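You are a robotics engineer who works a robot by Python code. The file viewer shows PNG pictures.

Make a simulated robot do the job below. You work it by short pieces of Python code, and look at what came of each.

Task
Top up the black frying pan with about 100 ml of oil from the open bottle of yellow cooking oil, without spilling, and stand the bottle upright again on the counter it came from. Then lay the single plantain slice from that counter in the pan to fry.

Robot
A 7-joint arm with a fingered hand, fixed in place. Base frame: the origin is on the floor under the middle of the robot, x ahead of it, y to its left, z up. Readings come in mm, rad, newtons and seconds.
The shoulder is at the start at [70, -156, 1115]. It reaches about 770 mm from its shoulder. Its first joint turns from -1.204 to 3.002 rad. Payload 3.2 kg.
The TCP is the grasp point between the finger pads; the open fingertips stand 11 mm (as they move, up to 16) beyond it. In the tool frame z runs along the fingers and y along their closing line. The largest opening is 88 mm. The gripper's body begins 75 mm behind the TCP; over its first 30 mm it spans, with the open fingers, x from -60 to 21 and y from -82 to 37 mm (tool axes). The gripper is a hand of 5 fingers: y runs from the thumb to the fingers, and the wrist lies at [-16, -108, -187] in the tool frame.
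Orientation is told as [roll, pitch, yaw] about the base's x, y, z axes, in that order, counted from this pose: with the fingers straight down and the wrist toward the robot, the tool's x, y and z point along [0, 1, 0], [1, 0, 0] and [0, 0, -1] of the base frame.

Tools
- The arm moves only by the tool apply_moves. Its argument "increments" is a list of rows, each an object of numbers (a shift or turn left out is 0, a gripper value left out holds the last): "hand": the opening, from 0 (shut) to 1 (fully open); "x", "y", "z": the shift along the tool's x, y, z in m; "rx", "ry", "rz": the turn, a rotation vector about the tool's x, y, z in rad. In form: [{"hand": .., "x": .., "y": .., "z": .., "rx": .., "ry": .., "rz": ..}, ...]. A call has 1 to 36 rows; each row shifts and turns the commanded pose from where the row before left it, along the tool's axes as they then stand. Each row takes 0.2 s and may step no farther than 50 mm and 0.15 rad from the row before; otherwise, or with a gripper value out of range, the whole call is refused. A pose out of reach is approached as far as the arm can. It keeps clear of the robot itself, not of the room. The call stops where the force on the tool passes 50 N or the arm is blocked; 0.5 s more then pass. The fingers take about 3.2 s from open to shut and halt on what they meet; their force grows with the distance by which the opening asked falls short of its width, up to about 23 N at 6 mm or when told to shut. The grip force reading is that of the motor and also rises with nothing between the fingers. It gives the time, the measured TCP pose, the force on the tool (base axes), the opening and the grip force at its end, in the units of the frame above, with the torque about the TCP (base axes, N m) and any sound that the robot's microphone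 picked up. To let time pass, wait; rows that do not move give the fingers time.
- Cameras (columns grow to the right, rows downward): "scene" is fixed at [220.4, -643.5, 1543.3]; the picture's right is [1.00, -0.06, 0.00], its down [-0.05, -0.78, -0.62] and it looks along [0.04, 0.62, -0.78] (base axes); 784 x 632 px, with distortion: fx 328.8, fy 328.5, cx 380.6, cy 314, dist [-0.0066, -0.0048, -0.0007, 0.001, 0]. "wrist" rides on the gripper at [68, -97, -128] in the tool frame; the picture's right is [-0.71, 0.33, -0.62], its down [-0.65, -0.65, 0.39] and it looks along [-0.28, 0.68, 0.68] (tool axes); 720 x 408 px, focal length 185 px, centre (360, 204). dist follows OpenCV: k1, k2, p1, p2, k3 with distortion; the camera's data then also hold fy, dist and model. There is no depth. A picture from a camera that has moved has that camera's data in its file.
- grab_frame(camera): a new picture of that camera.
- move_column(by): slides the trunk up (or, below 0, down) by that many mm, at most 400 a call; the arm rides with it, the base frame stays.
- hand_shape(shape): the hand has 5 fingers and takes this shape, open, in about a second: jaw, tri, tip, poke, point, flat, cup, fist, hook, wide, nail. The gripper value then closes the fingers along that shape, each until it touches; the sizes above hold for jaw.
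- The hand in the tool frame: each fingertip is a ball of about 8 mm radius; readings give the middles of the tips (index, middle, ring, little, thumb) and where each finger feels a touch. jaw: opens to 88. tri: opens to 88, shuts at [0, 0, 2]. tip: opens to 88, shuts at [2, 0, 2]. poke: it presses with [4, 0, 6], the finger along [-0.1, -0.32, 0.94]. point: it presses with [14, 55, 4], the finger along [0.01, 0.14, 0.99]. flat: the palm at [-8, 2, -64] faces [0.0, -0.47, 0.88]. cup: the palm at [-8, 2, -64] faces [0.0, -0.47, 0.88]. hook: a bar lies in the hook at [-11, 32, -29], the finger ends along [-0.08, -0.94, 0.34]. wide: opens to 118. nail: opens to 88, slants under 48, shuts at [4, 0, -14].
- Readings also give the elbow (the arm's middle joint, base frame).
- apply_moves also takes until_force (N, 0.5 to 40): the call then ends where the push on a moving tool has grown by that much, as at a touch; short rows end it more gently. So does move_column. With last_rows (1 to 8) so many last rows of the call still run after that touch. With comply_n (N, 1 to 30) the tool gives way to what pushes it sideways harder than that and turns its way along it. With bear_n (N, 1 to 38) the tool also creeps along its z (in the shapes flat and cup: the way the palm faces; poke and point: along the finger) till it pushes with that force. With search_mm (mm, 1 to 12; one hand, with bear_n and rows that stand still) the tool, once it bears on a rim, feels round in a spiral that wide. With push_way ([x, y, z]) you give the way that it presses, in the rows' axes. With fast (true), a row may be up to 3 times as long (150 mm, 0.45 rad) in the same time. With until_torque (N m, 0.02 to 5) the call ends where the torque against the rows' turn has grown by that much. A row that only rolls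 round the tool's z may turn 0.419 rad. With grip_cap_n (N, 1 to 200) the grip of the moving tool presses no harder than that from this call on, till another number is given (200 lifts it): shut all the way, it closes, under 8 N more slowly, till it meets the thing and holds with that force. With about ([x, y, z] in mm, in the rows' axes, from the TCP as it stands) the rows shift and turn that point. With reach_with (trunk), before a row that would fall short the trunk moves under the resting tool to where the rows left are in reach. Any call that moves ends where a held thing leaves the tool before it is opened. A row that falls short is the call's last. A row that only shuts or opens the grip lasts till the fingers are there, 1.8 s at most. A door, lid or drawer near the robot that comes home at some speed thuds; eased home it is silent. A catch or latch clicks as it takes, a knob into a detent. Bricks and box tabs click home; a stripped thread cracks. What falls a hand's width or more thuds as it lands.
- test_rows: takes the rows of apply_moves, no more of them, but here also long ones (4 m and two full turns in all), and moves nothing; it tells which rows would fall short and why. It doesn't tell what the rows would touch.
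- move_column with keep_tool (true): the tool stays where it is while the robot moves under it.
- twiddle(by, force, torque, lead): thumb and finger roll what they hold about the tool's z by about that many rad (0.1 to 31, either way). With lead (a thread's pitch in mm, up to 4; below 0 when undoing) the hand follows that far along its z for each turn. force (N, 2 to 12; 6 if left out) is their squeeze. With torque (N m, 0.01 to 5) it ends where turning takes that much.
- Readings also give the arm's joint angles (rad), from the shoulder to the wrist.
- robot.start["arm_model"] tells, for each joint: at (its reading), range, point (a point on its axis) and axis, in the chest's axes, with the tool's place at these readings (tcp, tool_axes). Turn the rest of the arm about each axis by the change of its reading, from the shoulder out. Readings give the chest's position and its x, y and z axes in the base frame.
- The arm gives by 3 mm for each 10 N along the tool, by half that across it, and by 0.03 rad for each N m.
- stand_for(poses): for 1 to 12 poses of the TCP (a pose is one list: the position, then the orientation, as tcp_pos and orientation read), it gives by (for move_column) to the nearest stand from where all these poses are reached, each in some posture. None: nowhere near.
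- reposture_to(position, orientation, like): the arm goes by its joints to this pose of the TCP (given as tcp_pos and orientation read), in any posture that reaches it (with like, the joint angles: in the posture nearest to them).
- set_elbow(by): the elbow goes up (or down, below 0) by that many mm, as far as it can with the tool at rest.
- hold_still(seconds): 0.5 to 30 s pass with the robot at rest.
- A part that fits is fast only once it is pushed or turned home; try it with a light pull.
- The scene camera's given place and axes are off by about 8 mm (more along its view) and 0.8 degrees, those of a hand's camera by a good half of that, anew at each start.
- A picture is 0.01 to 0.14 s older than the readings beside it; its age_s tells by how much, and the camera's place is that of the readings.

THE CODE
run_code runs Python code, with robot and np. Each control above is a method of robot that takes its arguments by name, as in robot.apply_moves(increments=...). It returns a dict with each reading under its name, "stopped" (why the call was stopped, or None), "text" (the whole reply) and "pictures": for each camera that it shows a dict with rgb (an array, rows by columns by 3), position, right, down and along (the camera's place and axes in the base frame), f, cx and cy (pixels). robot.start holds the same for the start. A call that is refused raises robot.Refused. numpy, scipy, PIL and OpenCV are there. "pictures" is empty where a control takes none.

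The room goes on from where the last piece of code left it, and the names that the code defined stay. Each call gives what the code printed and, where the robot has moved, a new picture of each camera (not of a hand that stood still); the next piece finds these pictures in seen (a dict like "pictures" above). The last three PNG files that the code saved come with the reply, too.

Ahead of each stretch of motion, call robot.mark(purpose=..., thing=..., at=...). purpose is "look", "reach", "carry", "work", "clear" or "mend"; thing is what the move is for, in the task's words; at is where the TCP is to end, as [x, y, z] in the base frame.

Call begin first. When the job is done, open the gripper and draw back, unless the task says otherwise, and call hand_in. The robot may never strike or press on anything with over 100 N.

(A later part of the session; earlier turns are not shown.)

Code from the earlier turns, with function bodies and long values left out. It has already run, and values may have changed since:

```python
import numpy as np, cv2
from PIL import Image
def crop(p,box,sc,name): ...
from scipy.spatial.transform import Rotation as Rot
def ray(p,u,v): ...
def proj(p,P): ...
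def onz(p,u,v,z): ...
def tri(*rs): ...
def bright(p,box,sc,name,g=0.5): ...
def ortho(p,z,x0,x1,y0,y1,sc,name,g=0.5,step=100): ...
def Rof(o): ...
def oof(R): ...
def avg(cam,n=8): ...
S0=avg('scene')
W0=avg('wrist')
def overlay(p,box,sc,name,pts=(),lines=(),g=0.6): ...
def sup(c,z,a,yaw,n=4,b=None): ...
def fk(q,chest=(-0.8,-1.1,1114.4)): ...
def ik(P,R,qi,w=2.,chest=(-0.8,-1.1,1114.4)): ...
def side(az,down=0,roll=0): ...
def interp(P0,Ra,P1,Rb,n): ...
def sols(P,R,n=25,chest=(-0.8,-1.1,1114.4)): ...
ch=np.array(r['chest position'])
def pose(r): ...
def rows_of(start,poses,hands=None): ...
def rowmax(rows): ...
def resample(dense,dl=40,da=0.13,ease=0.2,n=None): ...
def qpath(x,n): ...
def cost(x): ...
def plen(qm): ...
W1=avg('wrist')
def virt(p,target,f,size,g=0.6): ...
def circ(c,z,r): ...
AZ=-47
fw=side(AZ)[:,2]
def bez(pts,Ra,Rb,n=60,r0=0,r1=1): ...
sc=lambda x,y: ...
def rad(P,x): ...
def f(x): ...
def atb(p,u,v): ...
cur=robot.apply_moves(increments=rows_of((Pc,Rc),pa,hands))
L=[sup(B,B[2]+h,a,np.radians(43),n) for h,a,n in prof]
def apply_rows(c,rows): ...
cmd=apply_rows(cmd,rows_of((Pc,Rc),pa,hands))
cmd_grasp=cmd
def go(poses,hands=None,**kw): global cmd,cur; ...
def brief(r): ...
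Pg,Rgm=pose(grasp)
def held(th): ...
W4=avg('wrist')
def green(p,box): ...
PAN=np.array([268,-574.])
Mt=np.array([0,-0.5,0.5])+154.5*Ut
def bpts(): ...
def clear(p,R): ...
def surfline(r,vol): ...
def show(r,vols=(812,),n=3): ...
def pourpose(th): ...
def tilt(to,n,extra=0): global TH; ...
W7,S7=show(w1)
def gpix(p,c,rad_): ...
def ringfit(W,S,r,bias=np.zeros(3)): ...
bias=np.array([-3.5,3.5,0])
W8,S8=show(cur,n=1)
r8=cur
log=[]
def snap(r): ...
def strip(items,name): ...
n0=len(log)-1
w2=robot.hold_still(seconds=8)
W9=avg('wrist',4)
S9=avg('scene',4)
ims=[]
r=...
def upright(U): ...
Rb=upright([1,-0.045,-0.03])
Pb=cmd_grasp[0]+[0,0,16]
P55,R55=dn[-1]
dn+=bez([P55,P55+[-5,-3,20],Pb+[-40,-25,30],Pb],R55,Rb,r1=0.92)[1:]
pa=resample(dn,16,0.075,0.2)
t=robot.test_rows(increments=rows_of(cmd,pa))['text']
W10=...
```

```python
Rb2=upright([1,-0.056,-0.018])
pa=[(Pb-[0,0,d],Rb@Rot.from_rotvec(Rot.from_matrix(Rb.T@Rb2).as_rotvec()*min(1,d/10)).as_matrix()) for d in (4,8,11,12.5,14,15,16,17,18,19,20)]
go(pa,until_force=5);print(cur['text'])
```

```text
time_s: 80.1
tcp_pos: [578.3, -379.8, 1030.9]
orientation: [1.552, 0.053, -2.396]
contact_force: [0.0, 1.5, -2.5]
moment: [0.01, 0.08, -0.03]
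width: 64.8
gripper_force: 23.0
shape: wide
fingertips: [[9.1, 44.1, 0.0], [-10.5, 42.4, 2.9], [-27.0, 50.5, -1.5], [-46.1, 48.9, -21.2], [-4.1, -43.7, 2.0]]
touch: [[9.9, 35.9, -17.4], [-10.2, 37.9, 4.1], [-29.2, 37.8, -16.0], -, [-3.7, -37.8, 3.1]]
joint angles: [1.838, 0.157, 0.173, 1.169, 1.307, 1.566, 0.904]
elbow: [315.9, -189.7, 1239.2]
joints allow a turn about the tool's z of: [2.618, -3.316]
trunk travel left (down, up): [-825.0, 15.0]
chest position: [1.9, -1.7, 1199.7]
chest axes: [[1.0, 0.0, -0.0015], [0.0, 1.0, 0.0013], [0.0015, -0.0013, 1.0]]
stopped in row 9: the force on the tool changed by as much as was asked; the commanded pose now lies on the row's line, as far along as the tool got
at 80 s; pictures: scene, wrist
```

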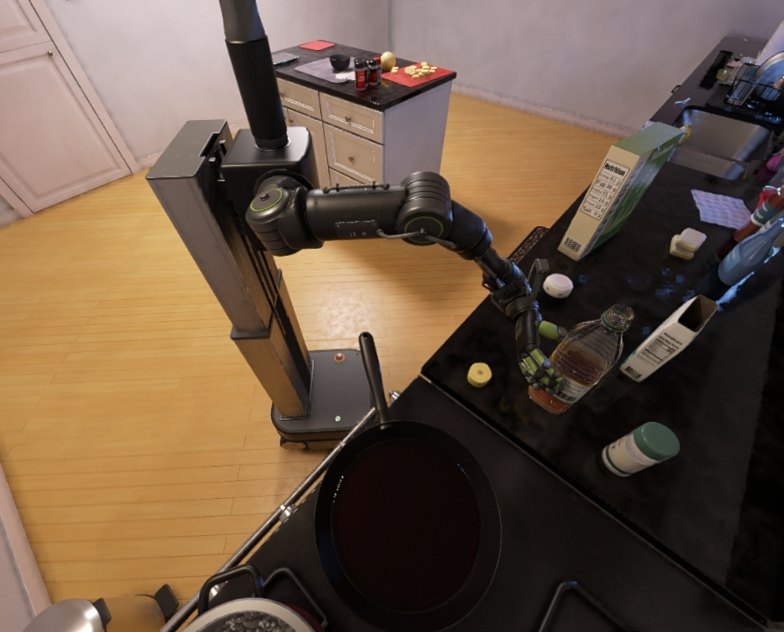

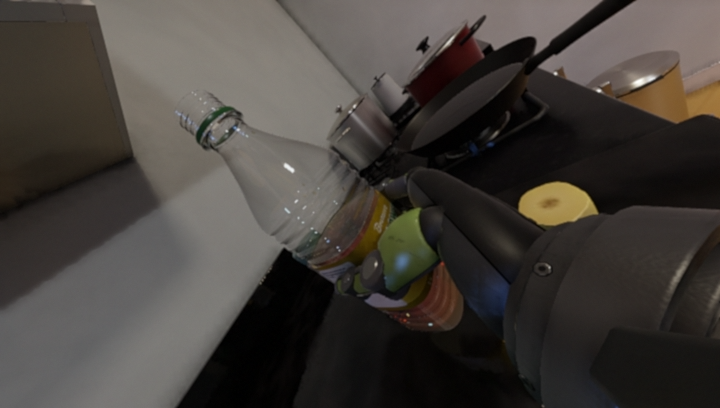

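```python
W11=avg('wrist',3)
Vs=[virt(W,(446,-330,932),np.linalg.norm(W['position']-[446,-330,932])*5,(400,400)) for W in (W0,W1,W11,W7,W9,S0)]
def sheet(name,lines=()):
    ims=[]
    for V in Vs:
        overlay(V,(0,0,400,400),1,name,lines=lines);ims.append(np.array(Image.open(name)))
    Image.fromarray(np.vstack([np.hstack(ims[:3]),np.hstack(ims[3:])])).save(name)
sheet('a.png');sheet('b.png',[circ((446,-330),936,23),circ((446,-330),920,23)])
```

```text
at 80 s; pictures: a.png, b.png
```

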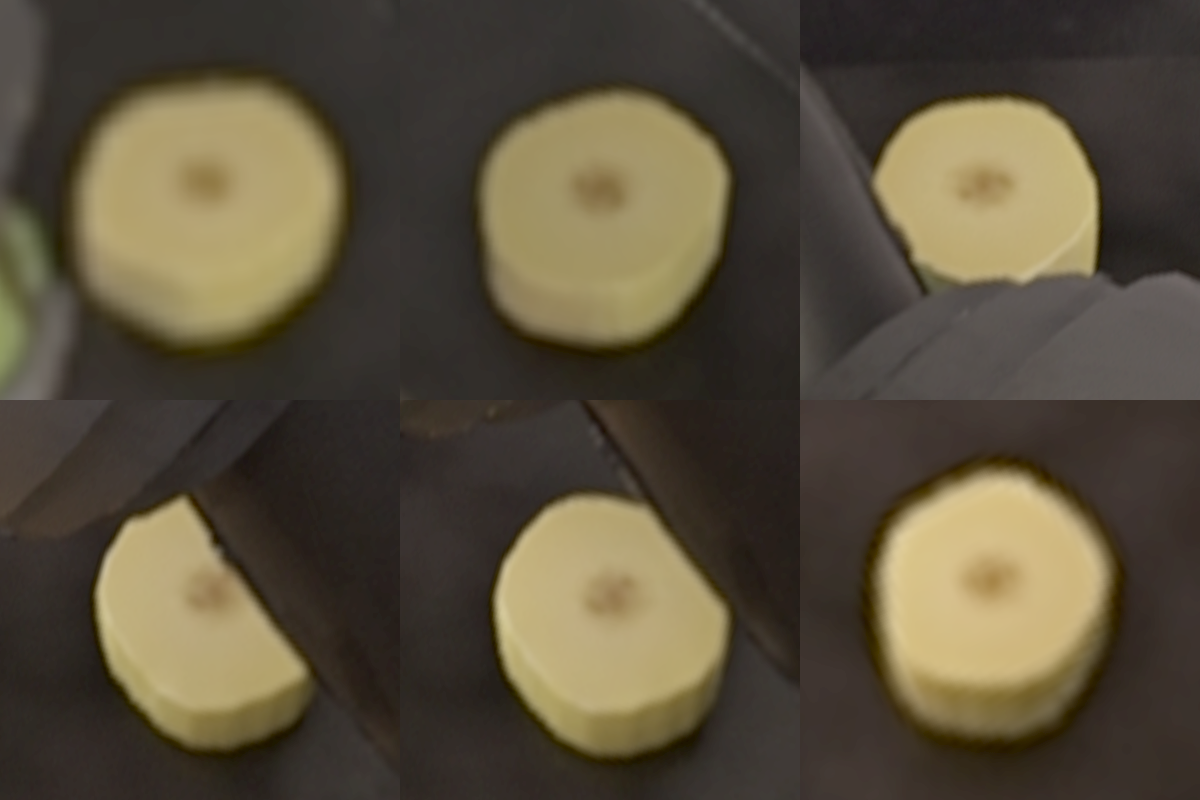

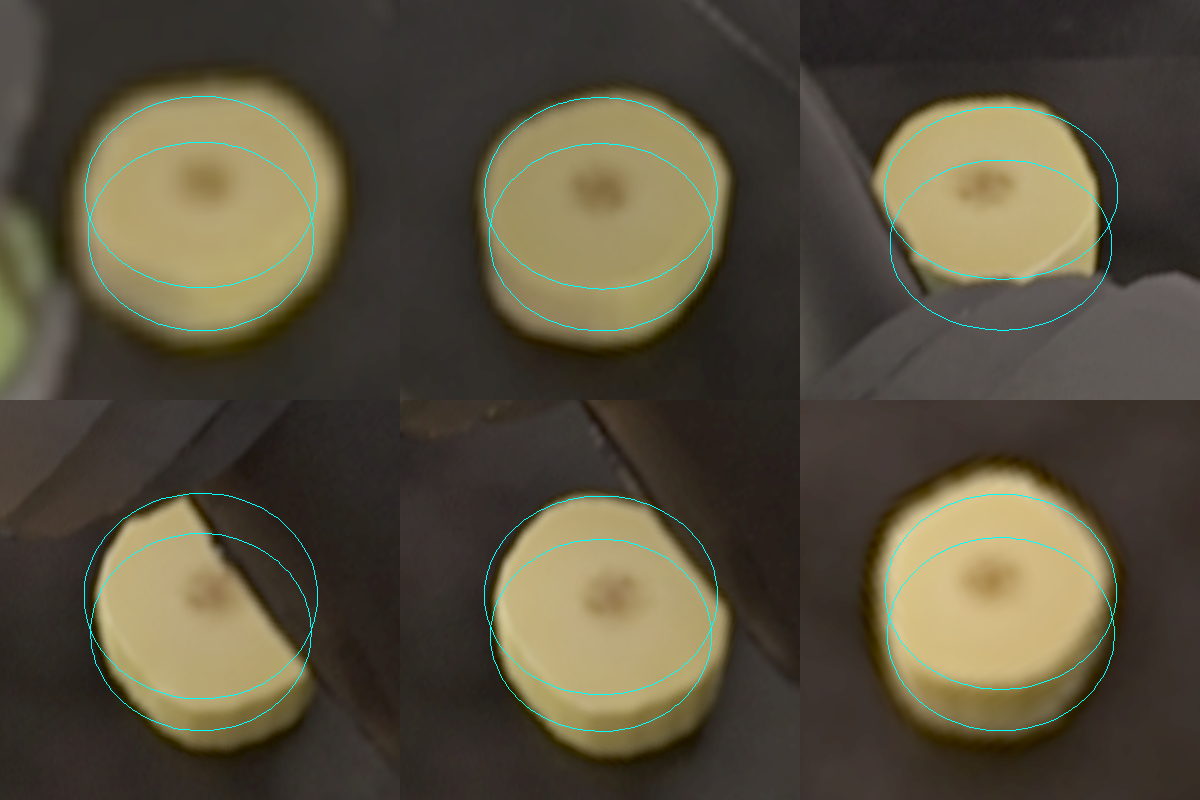

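```python
cs=[(204,182),(200,189),(185,186),(212,194),(212,196),(191,177)]
print(tri(*[ray(V,*c_) for V,c_ in zip(Vs[:5],cs)]),tri(*[ray(V,*c_) for V,c_ in zip(Vs,cs)]))
ims=[]
for W in (W1,W11,log[-1][3]):
    ortho(W,936,396,496,-380,-280,5,'a.png',step=50);ims.append(np.array(Image.open('a.png')))
Image.fromarray(np.hstack(ims)).save('a.png')
def downR(psi): return Rof([0,0,np.radians(psi)])
SL=np.array([447,-331.])
for psi in (-20,-45,-70,-100,-137):
    Rd=downR(psi)
    way=[pose(cur),(cmd[0]-75*fw+[0,0,5],cmd[1]),(np.r_[SL,1000],Rd),(np.r_[SL,932],Rd),(np.r_[SL,1020],Rd),(np.r_[PAN,1020],Rd),(np.r_[PAN,960],Rd)]
    q=np.array(cur['joint angles']);print('psi',psi)
    for a,b in zip(way,way[1:]):
        for P,R in interp(*a,*b,8): q,e=ik(P,R,q,chest=ch)
        if b[0][2]<970: print('  ',q,round(e,1),fk(q,ch)[2][3].round(),fk(q,ch)[2][5].round())
    print('  ',robot.test_rows(increments=rows_of(cmd,way[1:]))['text'].split('\n')[0])
```

```text
(array([ 446.574, -332.392,  934.338]), [0.6, 1.2, 0.9, 0.5, 0.0]) (array([ 446.228, -331.134,  936.191]), [0.7, 1.1, 2.0, 1.4, 1.7, 4.0])
psi -20
   [ 2.594  0.29  -0.433  2.122 -0.406  0.251  0.26 ] 0.0 [ 213. -238. 1385.] [ 340. -309. 1119.]
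   [ 2.967  0.739 -1.266  1.688  1.048 -0.585 -1.872] 0.0 [ 106. -343. 1360.] [ 161. -552. 1147.]
   would fall short: row 5, 6 (row 5: joint 7 at its end (1 is at the shoulder); short by 105.0 mm and 0.0 rad; another posture of the arm reaches the last pose; with reach_with the robot looks for a place from which the rows are in reach)
psi -45
   [ 2.511  0.053 -0.355  2.127  0.667  0.218 -0.181] 0.0 [ 236. -179. 1383.] [ 359. -266. 1119.]
   [ 2.967  0.637 -1.198  1.876  1.441 -0.245 -1.867] 0.0 [ 111. -325. 1378.] [ 180. -509. 1147.]
   every row is in reach
psi -70
   [ 2.537  0.537 -0.021  2.017  1.415  0.859 -0.84 ] 0.0 [ 213. -284. 1358.] [ 395. -235. 1119.]
   [ 2.744  0.497 -1.062  1.954  2.591 -0.08  -2.44 ] 0.0 [ 162. -296. 1384.] [ 216. -478. 1147.]
   every row is in reach
psi -100
   [ 2.333  0.648  0.246  1.772  1.659  1.259 -0.657] 0.0 [ 234. -300. 1318.] [ 450. -222. 1119.]
   [ 2.744  0.531 -0.884  1.882  1.805  0.434 -1.184] 0.0 [ 164. -300. 1379.] [ 271. -465. 1147.]
   every row is in reach
psi -137
   [ 2.077  0.662  0.471  1.385  1.944  1.568 -0.375] 0.0 [ 260. -299. 1275.] [ 515. -246. 1119.]
   [ 2.83   0.862 -0.619  1.581  1.869  1.149 -0.886] 0.0 [ 137. -355. 1333.] [ 336. -489. 1147.]
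   every row is in reach
at 80 s; pictures: scene, wrist, a.png
```

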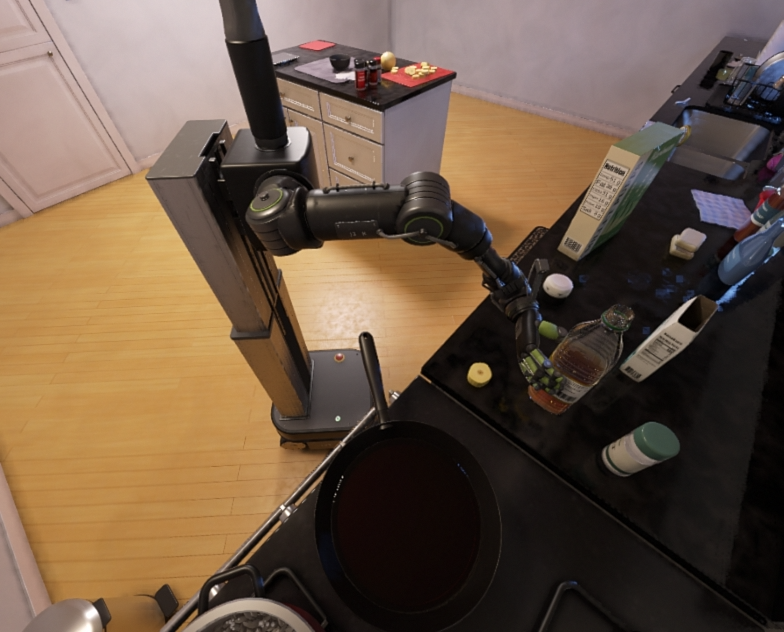

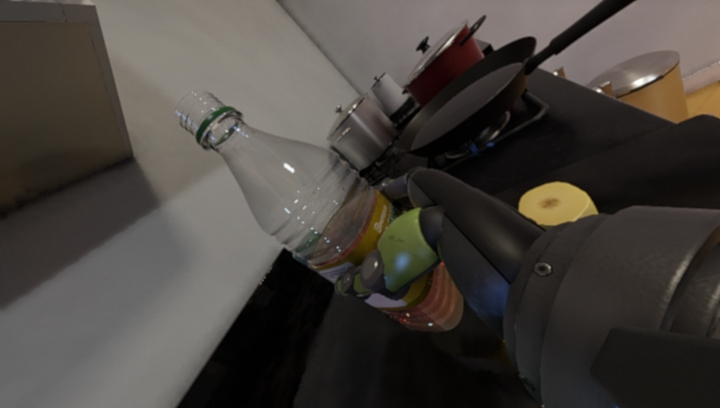

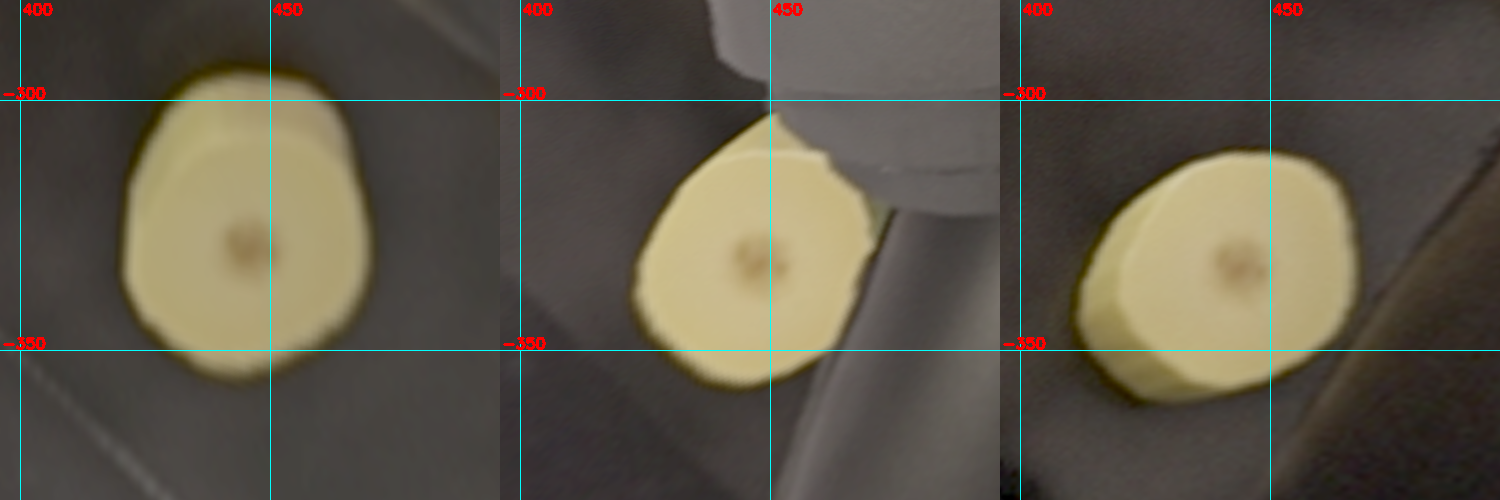

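```python
SL=np.array([446.5,-332.4]);Rd=downR(-95)
cmd=(np.r_[Pb[:2],cur['tcp_pos'][2]-0.4],Rb2)
hq=np.array([[0,-69,-5],[0,-55,-40],[0,-45,-75],[9,66,-10],[-9,66,-5],[-28,66,-10],[-48,60,-29],[9,50,-40],[68,-97,-128],[-16,-108,-187]])
xb=np.array([579,-378,0.75,40.5,3,0])
Ph=np.r_[SL,985]
dn=bez([cmd[0],cmd[0]-40*fw],Rb2,Rb2,10)+bez([cmd[0]-40*fw,cmd[0]-115*fw,Ph+[15,25,55],Ph],Rb2,Rd,r0=0.1,r1=0.95)[1:]
pa=resample(dn,25,0.14,0.15)
cl=[rad(hq@R.T+p,xb).min().round()-8 for p,R in pa];print(len(pa),cl,[round((hq@R.T+p)[:,2].min()) for p,R in pa])
t=robot.test_rows(increments=rows_of(cmd,pa))['text'];print(t)
if t.startswith('every') and min(cl)>2:
    robot.mark(purpose='clear',thing='open bottle of yellow cooking oil',at=[float(v) for v in cmd[0]-75*fw])
    go([cmd]*2,[0.8,1.0]);brief(cur);print(cur['fingertips'])
    if cur['width']>110 and 'touch' not in cur:
        robot.mark(purpose='reach',thing='single plantain slice',at=[446.5,-332.4,932])
        go(pa);brief(cur)
        cur=robot.hand_shape(shape='tri');print(cur['text'])
```

```text
18 [np.float64(12.0), np.float64(19.0), np.float64(24.0), np.float64(36.0), np.float64(45.0), np.float64(52.0), np.float64(56.0), np.float64(60.0), np.float64(62.0), np.float64(64.0), np.float64(65.0), np.float64(66.0), np.float64(66.0), np.float64(66.0), np.float64(67.0), np.float64(65.0), np.float64(65.0), np.float64(66.0)] [980, 980, 980, 981, 988, 995, 1002, 1009, 1016, 1022, 1021, 1018, 1015, 1011, 1006, 1000, 994, 990]
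every row is in reach
fingertips at the last pose, as now bent (base frame): [[452.0, -377.0, 983.0], [433.0, -374.0, 980.0], [415.0, -380.0, 984.0], [397.0, -376.0, 1004.0], [446.0, -289.0, 981.0]]
{'stopped': None, 'time_s': 82.7, 'tcp_pos': [578.0, -380.0, 1030.8], 'orientation': [1.55, 0.052, -2.396], 'contact_force': [-0.3, -0.3, 0.5], 'mean force': [-0.08, 0.2, -0.5], 'moment': [0.01, 0.01, -0.03], 'width': 117.3, 'gripper_force': 0.0, 'elbow': [315.9, -189.7, 1239.2], 'joint angles': [1.838, 0.159, 0.175, 1.169, 1.307, 1.564, 0.904]} []
[[9.5, 65.2, -12.1], [-10.0, 66.5, -5.8], [-27.6, 65.9, -10.7], [-48.4, 59.5, -29.1], [0.3, -67.5, -3.8]]
{'stopped': None, 'time_s': 87.5, 'tcp_pos': [447.3, -331.8, 982.6], 'orientation': [0.002, -0.003, -1.658], 'contact_force': [0.1, -0.2, 0.8], 'moment': [0.0, 0.04, 0.0], 'width': 117.3, 'gripper_force': 0.0, 'elbow': [205.6, -304.4, 1348.3], 'joint angles': [2.536, 0.663, 0.192, 1.869, 1.667, 1.295, -0.771]} []
time_s: 88.4
tcp_pos: [447.6, -331.5, 982.8]
orientation: [0.002, -0.003, -1.658]
contact_force: [0.3, -0.3, -0.1]
moment: [0.0, 0.02, 0.03]
width: 86.8
gripper_force: 0.0
shape: tri
fingertips: [[9.2, 48.9, -0.9], [-9.7, 52.1, 4.6], [-28.5, -4.4, -41.7], [-42.6, -7.1, -48.2], [-0.3, -53.5, 3.1]]
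joint angles: [2.536, 0.661, 0.194, 1.868, 1.667, 1.295, -0.773]
elbow: [205.6, -304.4, 1348.3]
trunk travel left (down, up): [-825.0, 15.0]
chest position: [-0.8, -1.7, 1200.1]
chest axes: [[1.0, 0.0, -0.0006], [0.0, 1.0, 0.0015], [0.0006, -0.0015, 1.0]]
at 88 s; pictures: scene, wrist
```

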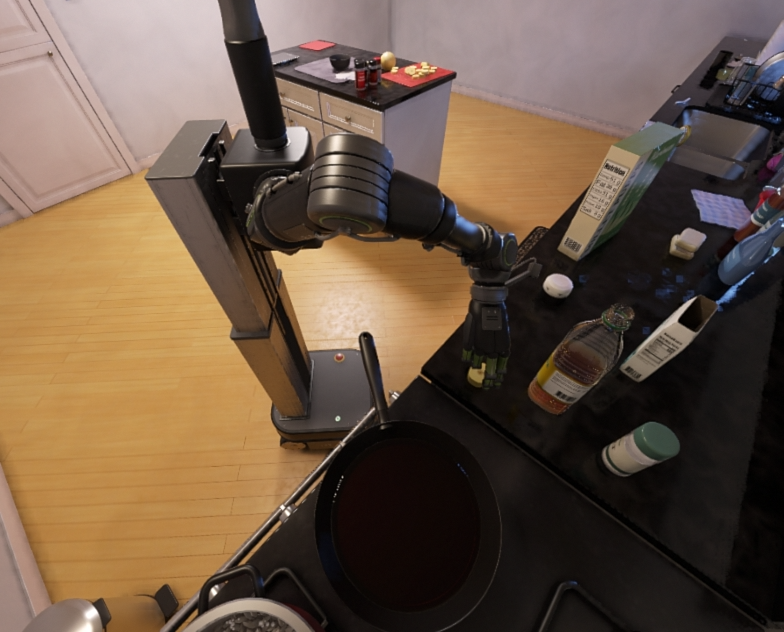

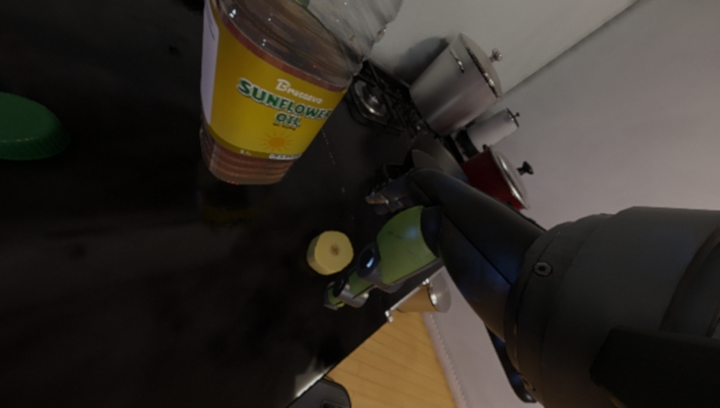

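```python
W12=avg('wrist',4);S12=avg('scene',6)
V12=virt(W12,(446,-332,930),1300,(600,600))
overlay(V12,(0,0,600,600),1,'a.png',[np.r_[SL,934.5]],[circ(SL,934.5,23.5),circ(SL,916,23.5)])
ims=[]
for W in (W4,W10):
    Vp=virt(W,(268,-574,960),1600,(1100,450));overlay(Vp,(0,0,1100,450),1,'b.png',lines=[circ(PAN,982,136),circ(PAN,950,113)],g=0.45);ims.append(np.array(Image.open('b.png')))
Image.fromarray(np.vstack(ims)).save('b.png')
ims=[]
for S in (S0,S12):
    ortho(S,952,110,420,-720,-410,2.5,'c.png',g=0.4);ims.append(np.array(Image.open('c.png')))
Image.fromarray(np.hstack(ims)).save('c.png')
```

```text
at 88 s; pictures: a.png, b.png, c.png
```

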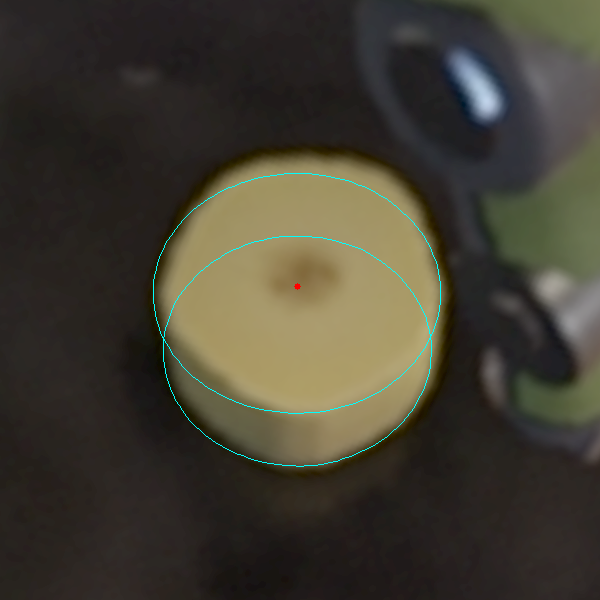

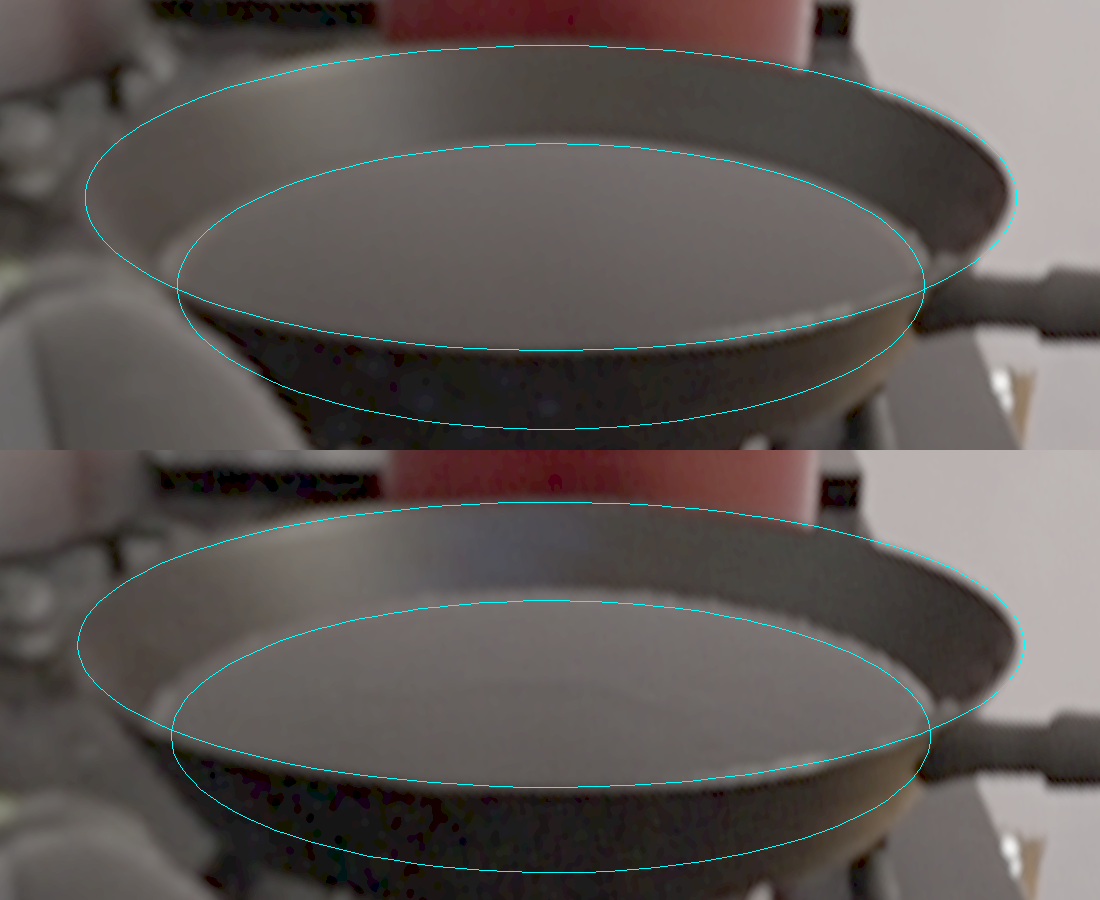

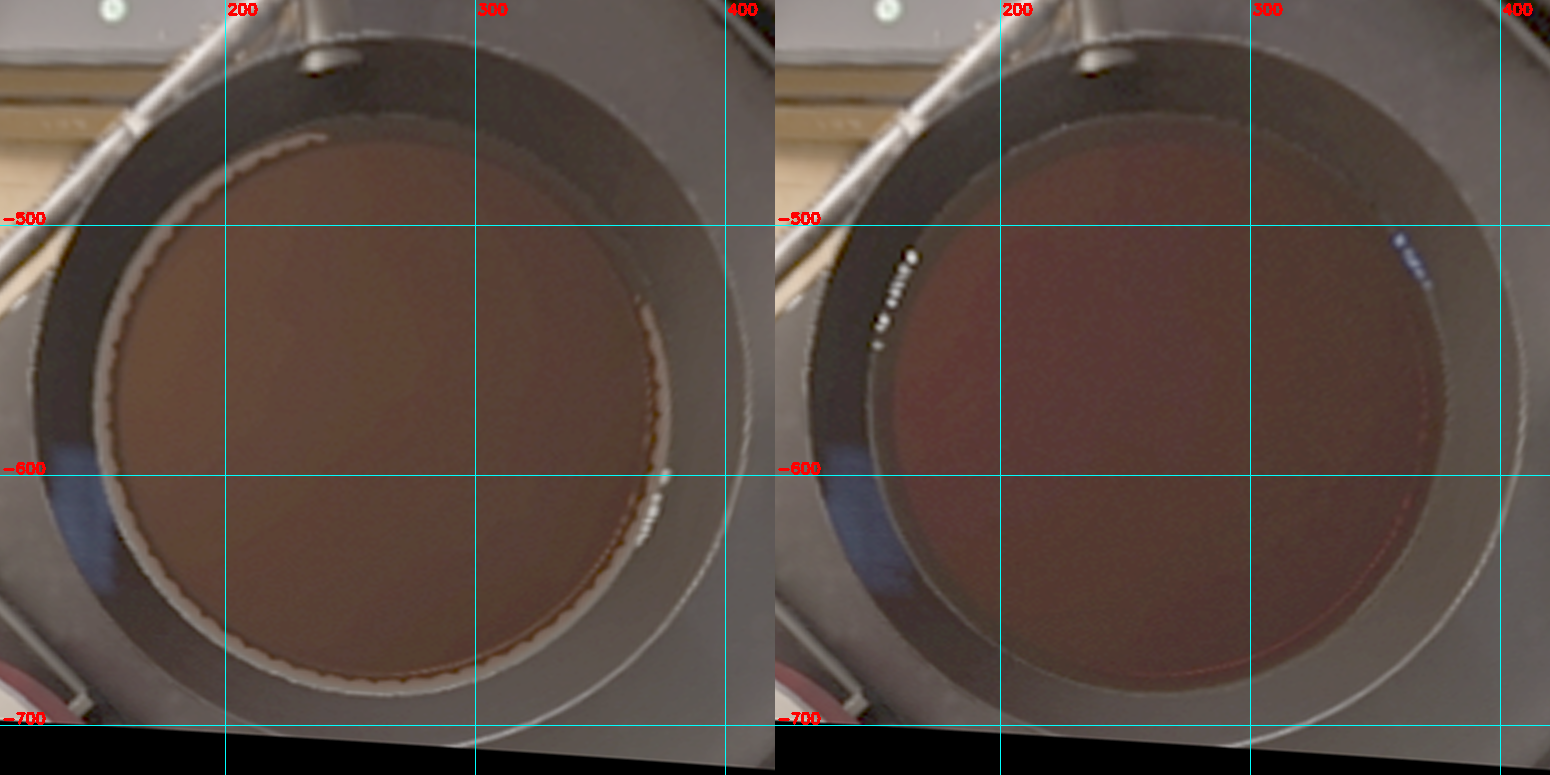

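```python
offs=cmd[0]-pose(cur)[0];Gs=np.array([445.8,-332.8,932])+offs
pa=resample(bez([cmd[0],Gs],Rd,Rd),12,0.1,0.3)
robot.mark(purpose='reach',thing='single plantain slice',at=[445.8,-332.8,932])
go(pa,list(np.linspace(0.95,0.72,len(pa))));print(cur['text'])
if not cur['stopped'] and abs(cur['contact_force'][2])<3 and 'touch' not in cur:
    go([cmd]*3,[0,0,0],grip_cap_n=5);print(cur['text'])
W13=avg('wrist',3)
V13=virt(W13,(446,-332,930),900,(800,700));p,R=pose(cur)
overlay(V13,(0,0,800,700),1,'a.png',np.array(cur['fingertips'])@R.T+p,g=0.5)
```

```text
time_s: 90.4
tcp_pos: [446.0, -333.4, 933.2]
orientation: [0.002, -0.005, -1.658]
contact_force: [-0.9, 1.1, 0.6]
moment: [0.01, 0.03, 0.01]
width: 65.8
gripper_force: 0.0
shape: tri
fingertips: [[9.1, 39.1, 2.3], [-10.5, 38.9, 3.0], [-28.1, -4.5, -47.0], [-41.9, -7.4, -53.5], [0.3, -39.8, 2.9]]
joint angles: [2.381, 0.644, 0.199, 1.836, 1.607, 1.206, -0.682]
elbow: [229.0, -302.2, 1327.3]
joints allow a turn about the tool's z of: [4.712, -4.538]
trunk travel left (down, up): [-825.0, 15.0]
chest position: [-0.8, -1.7, 1200.1]
chest axes: [[1.0, 0.0, -0.0007], [0.0, 1.0, 0.0015], [0.0007, -0.0015, 1.0]]
time_s: 92.5
tcp_pos: [445.8, -333.4, 933.1]
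orientation: [0.002, -0.003, -1.658]
contact_force: [-0.9, 0.9, 0.0]
mean force: [-0.05, -0.05, 0.05]
moment: [-0.04, 0.02, 0.01]
width: 50.7
gripper_force: 5.2
shape: tri
fingertips: [[9.0, 39.4, 0.2], [-10.1, 28.0, 3.1], [-28.9, -5.6, -53.1], [-41.5, -7.0, -58.3], [1.3, -29.6, 1.8]]
touch: [-, [-7.1, 22.2, 2.3], -, -, [1.3, -23.0, 1.7]]
joint angles: [2.381, 0.644, 0.197, 1.836, 1.606, 1.206, -0.681]
elbow: [229.0, -302.2, 1327.3]
joints allow a turn about the tool's z of: [4.712, -4.538]
trunk travel left (down, up): [-825.0, 15.0]
chest position: [-0.7, -1.7, 1200.1]
chest axes: [[1.0, 0.0, -0.0007], [0.0, 1.0, 0.0015], [0.0007, -0.0015, 1.0]]
at 93 s; pictures: scene, wrist, a.png
```

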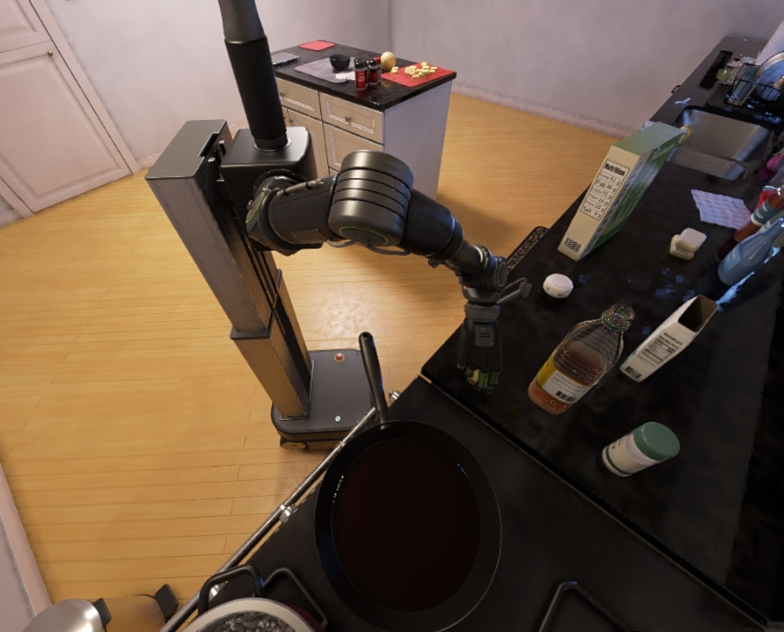

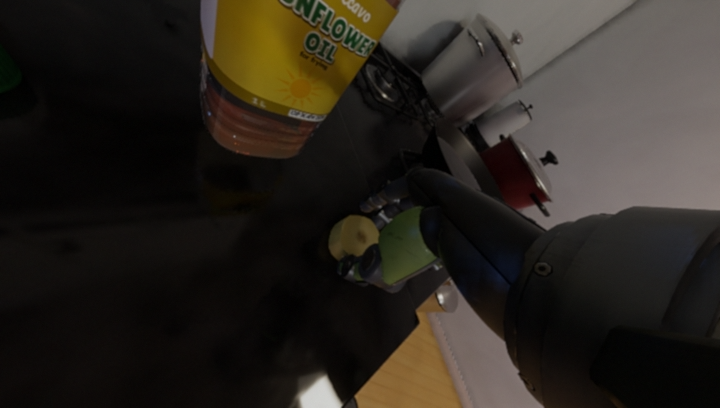

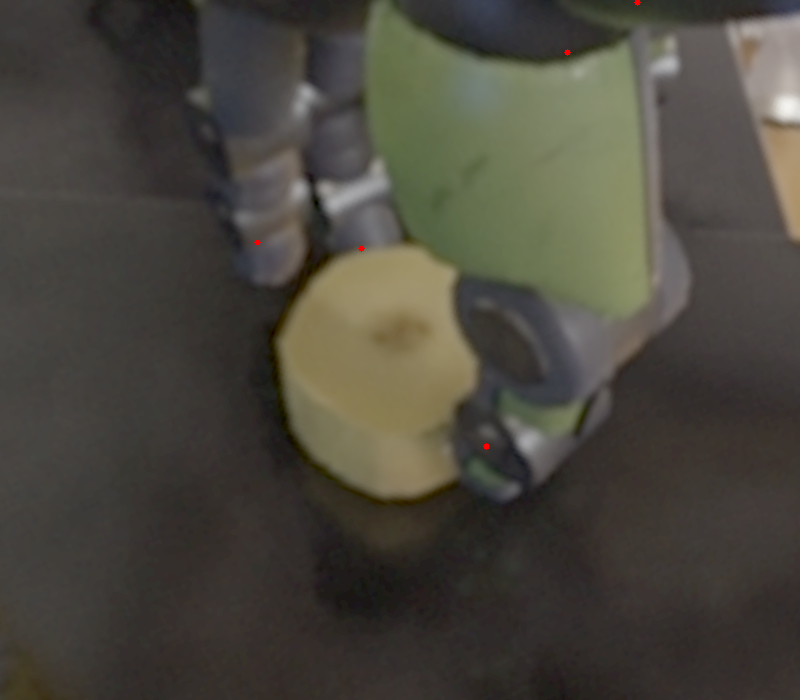

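```python
go([cmd]*5,[0]*5,grip_cap_n=7);print(cur['text'])
W13=avg('wrist',3)
V13=virt(W13,(446,-332,930),900,(800,700));p,R=pose(cur)
overlay(V13,(0,0,800,700),1,'a.png',np.array(cur['fingertips'])@R.T+p,g=0.5)
```

```text
time_s: 93.7
tcp_pos: [445.9, -333.5, 933.1]
orientation: [0.002, -0.003, -1.658]
contact_force: [0.6, 1.0, 0.4]
mean force: [0.14, -0.09, 0.01]
moment: [0.02, 0.0, 0.03]
width: 48.5
gripper_force: 6.8
shape: tri
fingertips: [[8.9, 35.2, 1.4], [-10.1, 28.0, 3.1], [-27.4, -3.4, -56.3], [-42.0, -5.0, -59.7], [1.2, -28.8, 1.8]]
touch: [-, [-7.8, 23.3, 3.0], -, -, [1.2, -21.9, 1.9]]
joint angles: [2.381, 0.644, 0.197, 1.836, 1.606, 1.206, -0.681]
elbow: [229.0, -302.2, 1327.3]
joints allow a turn about the tool's z of: [4.712, -4.538]
trunk travel left (down, up): [-825.0, 15.0]
chest position: [-0.7, -1.7, 1200.1]
chest axes: [[1.0, 0.0, -0.0007], [0.0, 1.0, 0.0015], [0.0007, -0.0015, 1.0]]
at 94 s; pictures: scene, wrist, a.png
```

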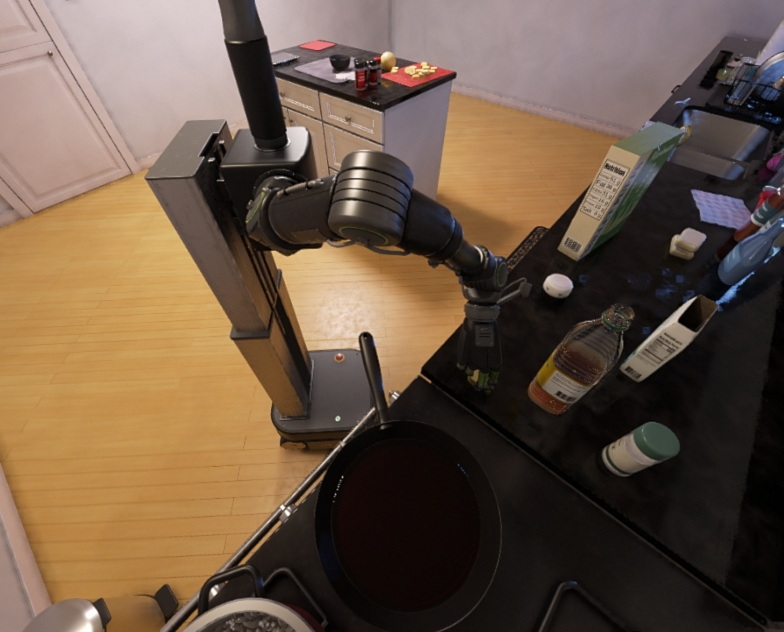

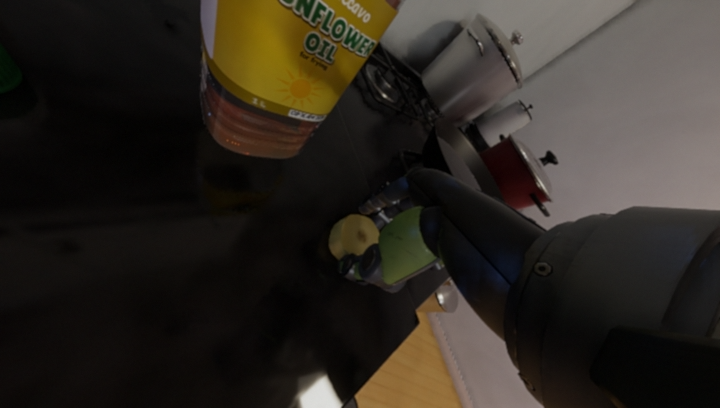

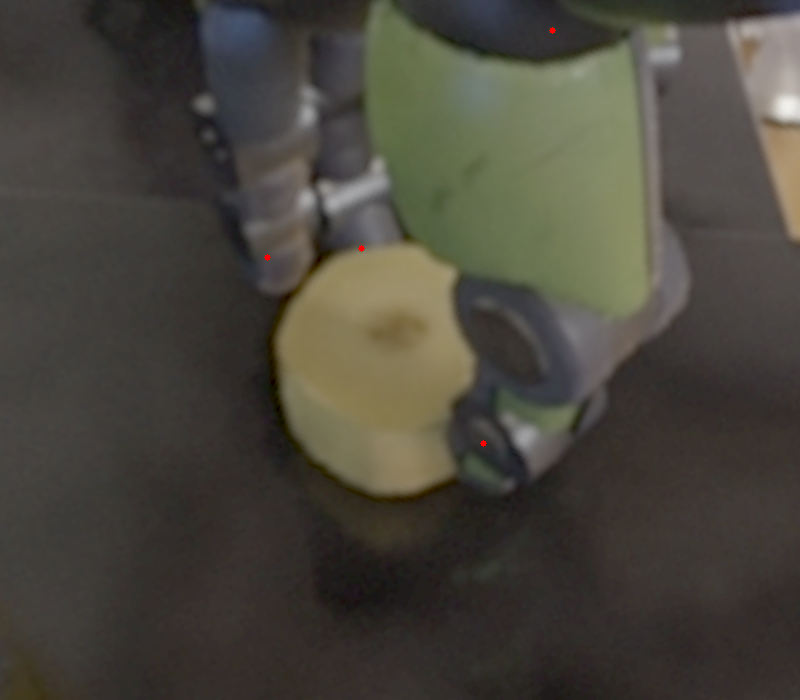

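```python
gs=cur
robot.mark(purpose='carry',thing='single plantain slice',at=[275,-560,968])
go([(cmd[0]+[0,0,d],Rd) for d in (0.5,1.5,3,6,10,15,19,22)]);print(cur['text'])
W14=avg('wrist',3);p,R=pose(cur)
V14=virt(W14,p+[0,1.5,-3],900,(800,700))
overlay(V14,(0,0,800,700),1,'a.png',np.array(cur['fingertips'])@R.T+p,g=0.5)
```

```text
time_s: 95.5
tcp_pos: [445.7, -334.0, 954.1]
orientation: [0.004, -0.003, -1.658]
contact_force: [-0.6, -0.5, 0.1]
moment: [-0.01, 0.0, 0.01]
width: 48.8
gripper_force: 6.4
shape: tri
fingertips: [[8.9, 35.2, 1.4], [-10.1, 28.0, 3.1], [-27.4, -3.4, -56.3], [-42.0, -5.0, -59.7], [1.2, -28.8, 1.8]]
touch: [-, [-8.3, 22.9, 2.8], -, -, [0.6, -22.2, 1.6]]
joint angles: [2.454, 0.656, 0.192, 1.857, 1.628, 1.243, -0.721]
elbow: [216.7, -303.8, 1336.2]
joints allow a turn about the tool's z of: [4.014, -4.538]
trunk travel left (down, up): [-825.0, 15.0]
chest position: [-0.9, -1.7, 1200.1]
chest axes: [[1.0, 0.0, -0.0006], [0.0, 1.0, 0.0015], [0.0006, -0.0015, 1.0]]
at 96 s; pictures: scene, wrist, a.png
```

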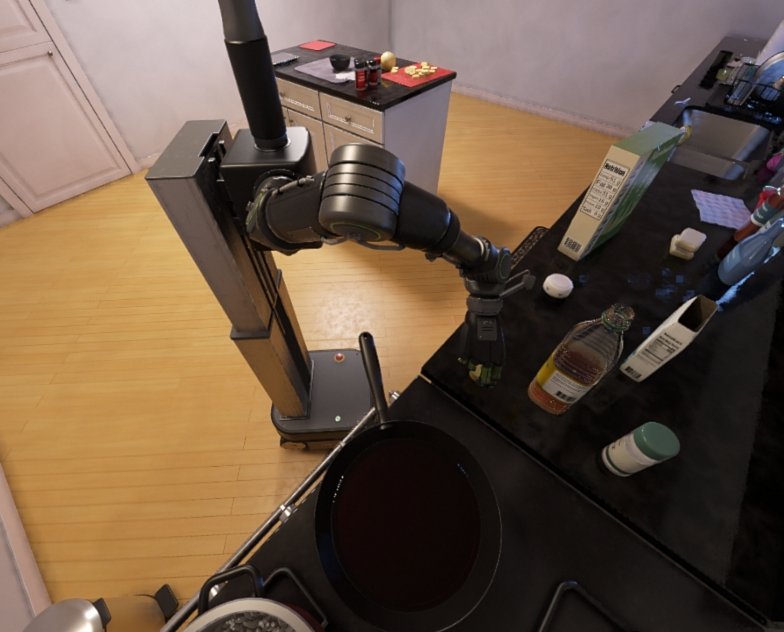

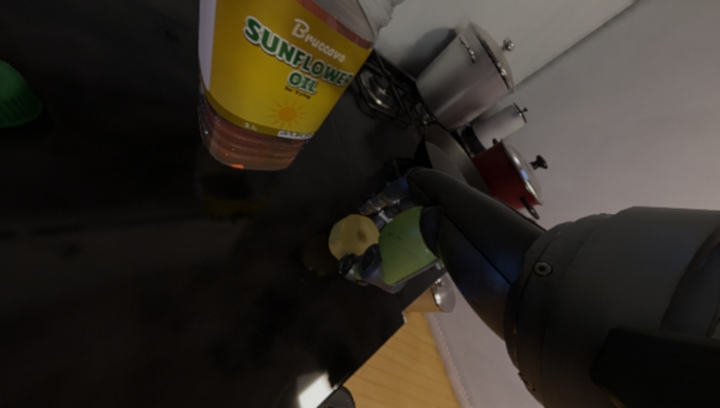

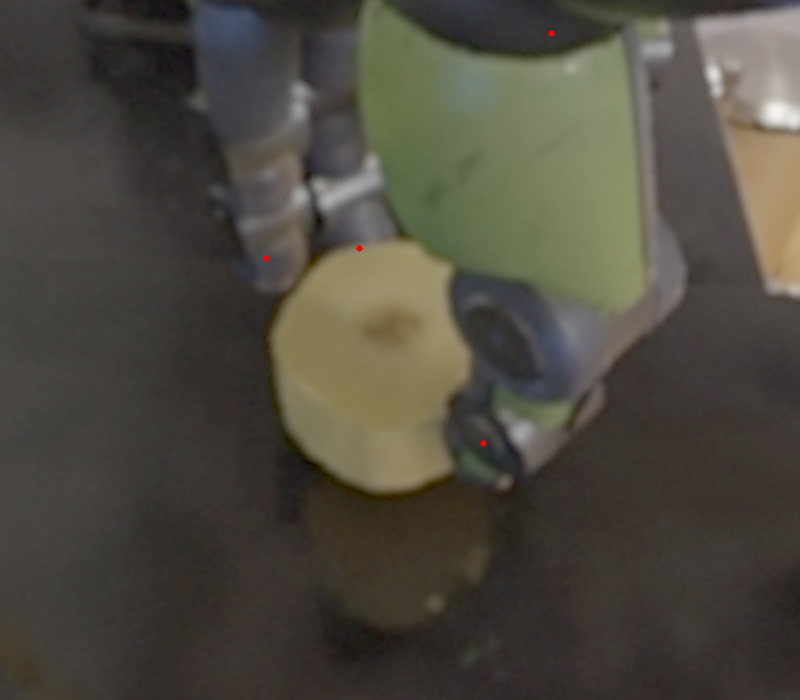

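```python
Rp=downR(-122);Pp=np.array([272,-568,988.])
pa=resample(bez([cmd[0],cmd[0]+[-10,-12,110],Pp+[20,28,90],Pp],Rd,Rp),26,0.1,0.25)
print(len(pa),[round(np.hypot(max(0,abs(np.linalg.norm(p[:2]-PAN)-137)-45),p[2]-17-982)) for p,R in pa])
t=robot.test_rows(increments=rows_of(cmd,pa+[(Pp-[0,0,30],Rp)]))['text'];print(t)
if t.startswith('every'):
    robot.mark(purpose='carry',thing='single plantain slice',at=[272,-568,966])
    go(pa);print(cur['text'])
    W15=avg('wrist',4);S15=avg('scene',3);p,R=pose(cur)
    V15=virt(W15,p+[0,0,-15],520,(1100,800))
    overlay(V15,(0,0,1100,800),1,'a.png',lines=[circ(PAN,982,136),circ(PAN,954,116)],g=0.45)
    V15b=virt(W15,p+[0,0,-25],900,(800,800));overlay(V15b,(0,0,800,800),1,'b.png',g=0.4)
```

```text
19 [123, 119, 111, 100, 84, 67, 53, 45, 47, 49, 49, 46, 44, 51, 63, 73, 80, 84, 85]
every row is in reach
fingertips at the last pose, as now bent (base frame): [[261.0, -602.0, 954.0], [249.0, -586.0, 953.0], [250.0, -550.0, 1012.0], [239.0, -541.0, 1016.0], [288.0, -544.0, 954.0]]
time_s: 99.7
tcp_pos: [272.3, -567.4, 986.2]
orientation: [0.002, 0.0, -2.124]
contact_force: [0.3, 0.5, 0.1]
moment: [0.0, 0.01, 0.01]
width: 48.2
gripper_force: 6.9
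shape: tri
fingertips: [[8.9, 35.2, 1.4], [-10.2, 27.4, 3.8], [-27.4, -3.4, -56.3], [-42.0, -5.0, -59.7], [-0.1, -27.4, 2.4]]
touch: [-, [-8.0, 22.9, 3.8], -, -, [0.9, -22.2, 1.9]]
joint angles: [2.676, 0.468, -0.799, 1.766, 2.204, 0.723, -1.185]
elbow: [185.3, -289.1, 1381.9]
joints allow a turn about the tool's z of: [1.745, -3.316]
trunk travel left (down, up): [-825.0, 15.0]
chest position: [-0.1, -2.4, 1198.8]
chest axes: [[1.0, 0.0, -0.0003], [0.0, 1.0, 0.0021], [0.0003, -0.0021, 1.0]]
at 100 s; pictures: scene, wrist, a.png, b.png
```

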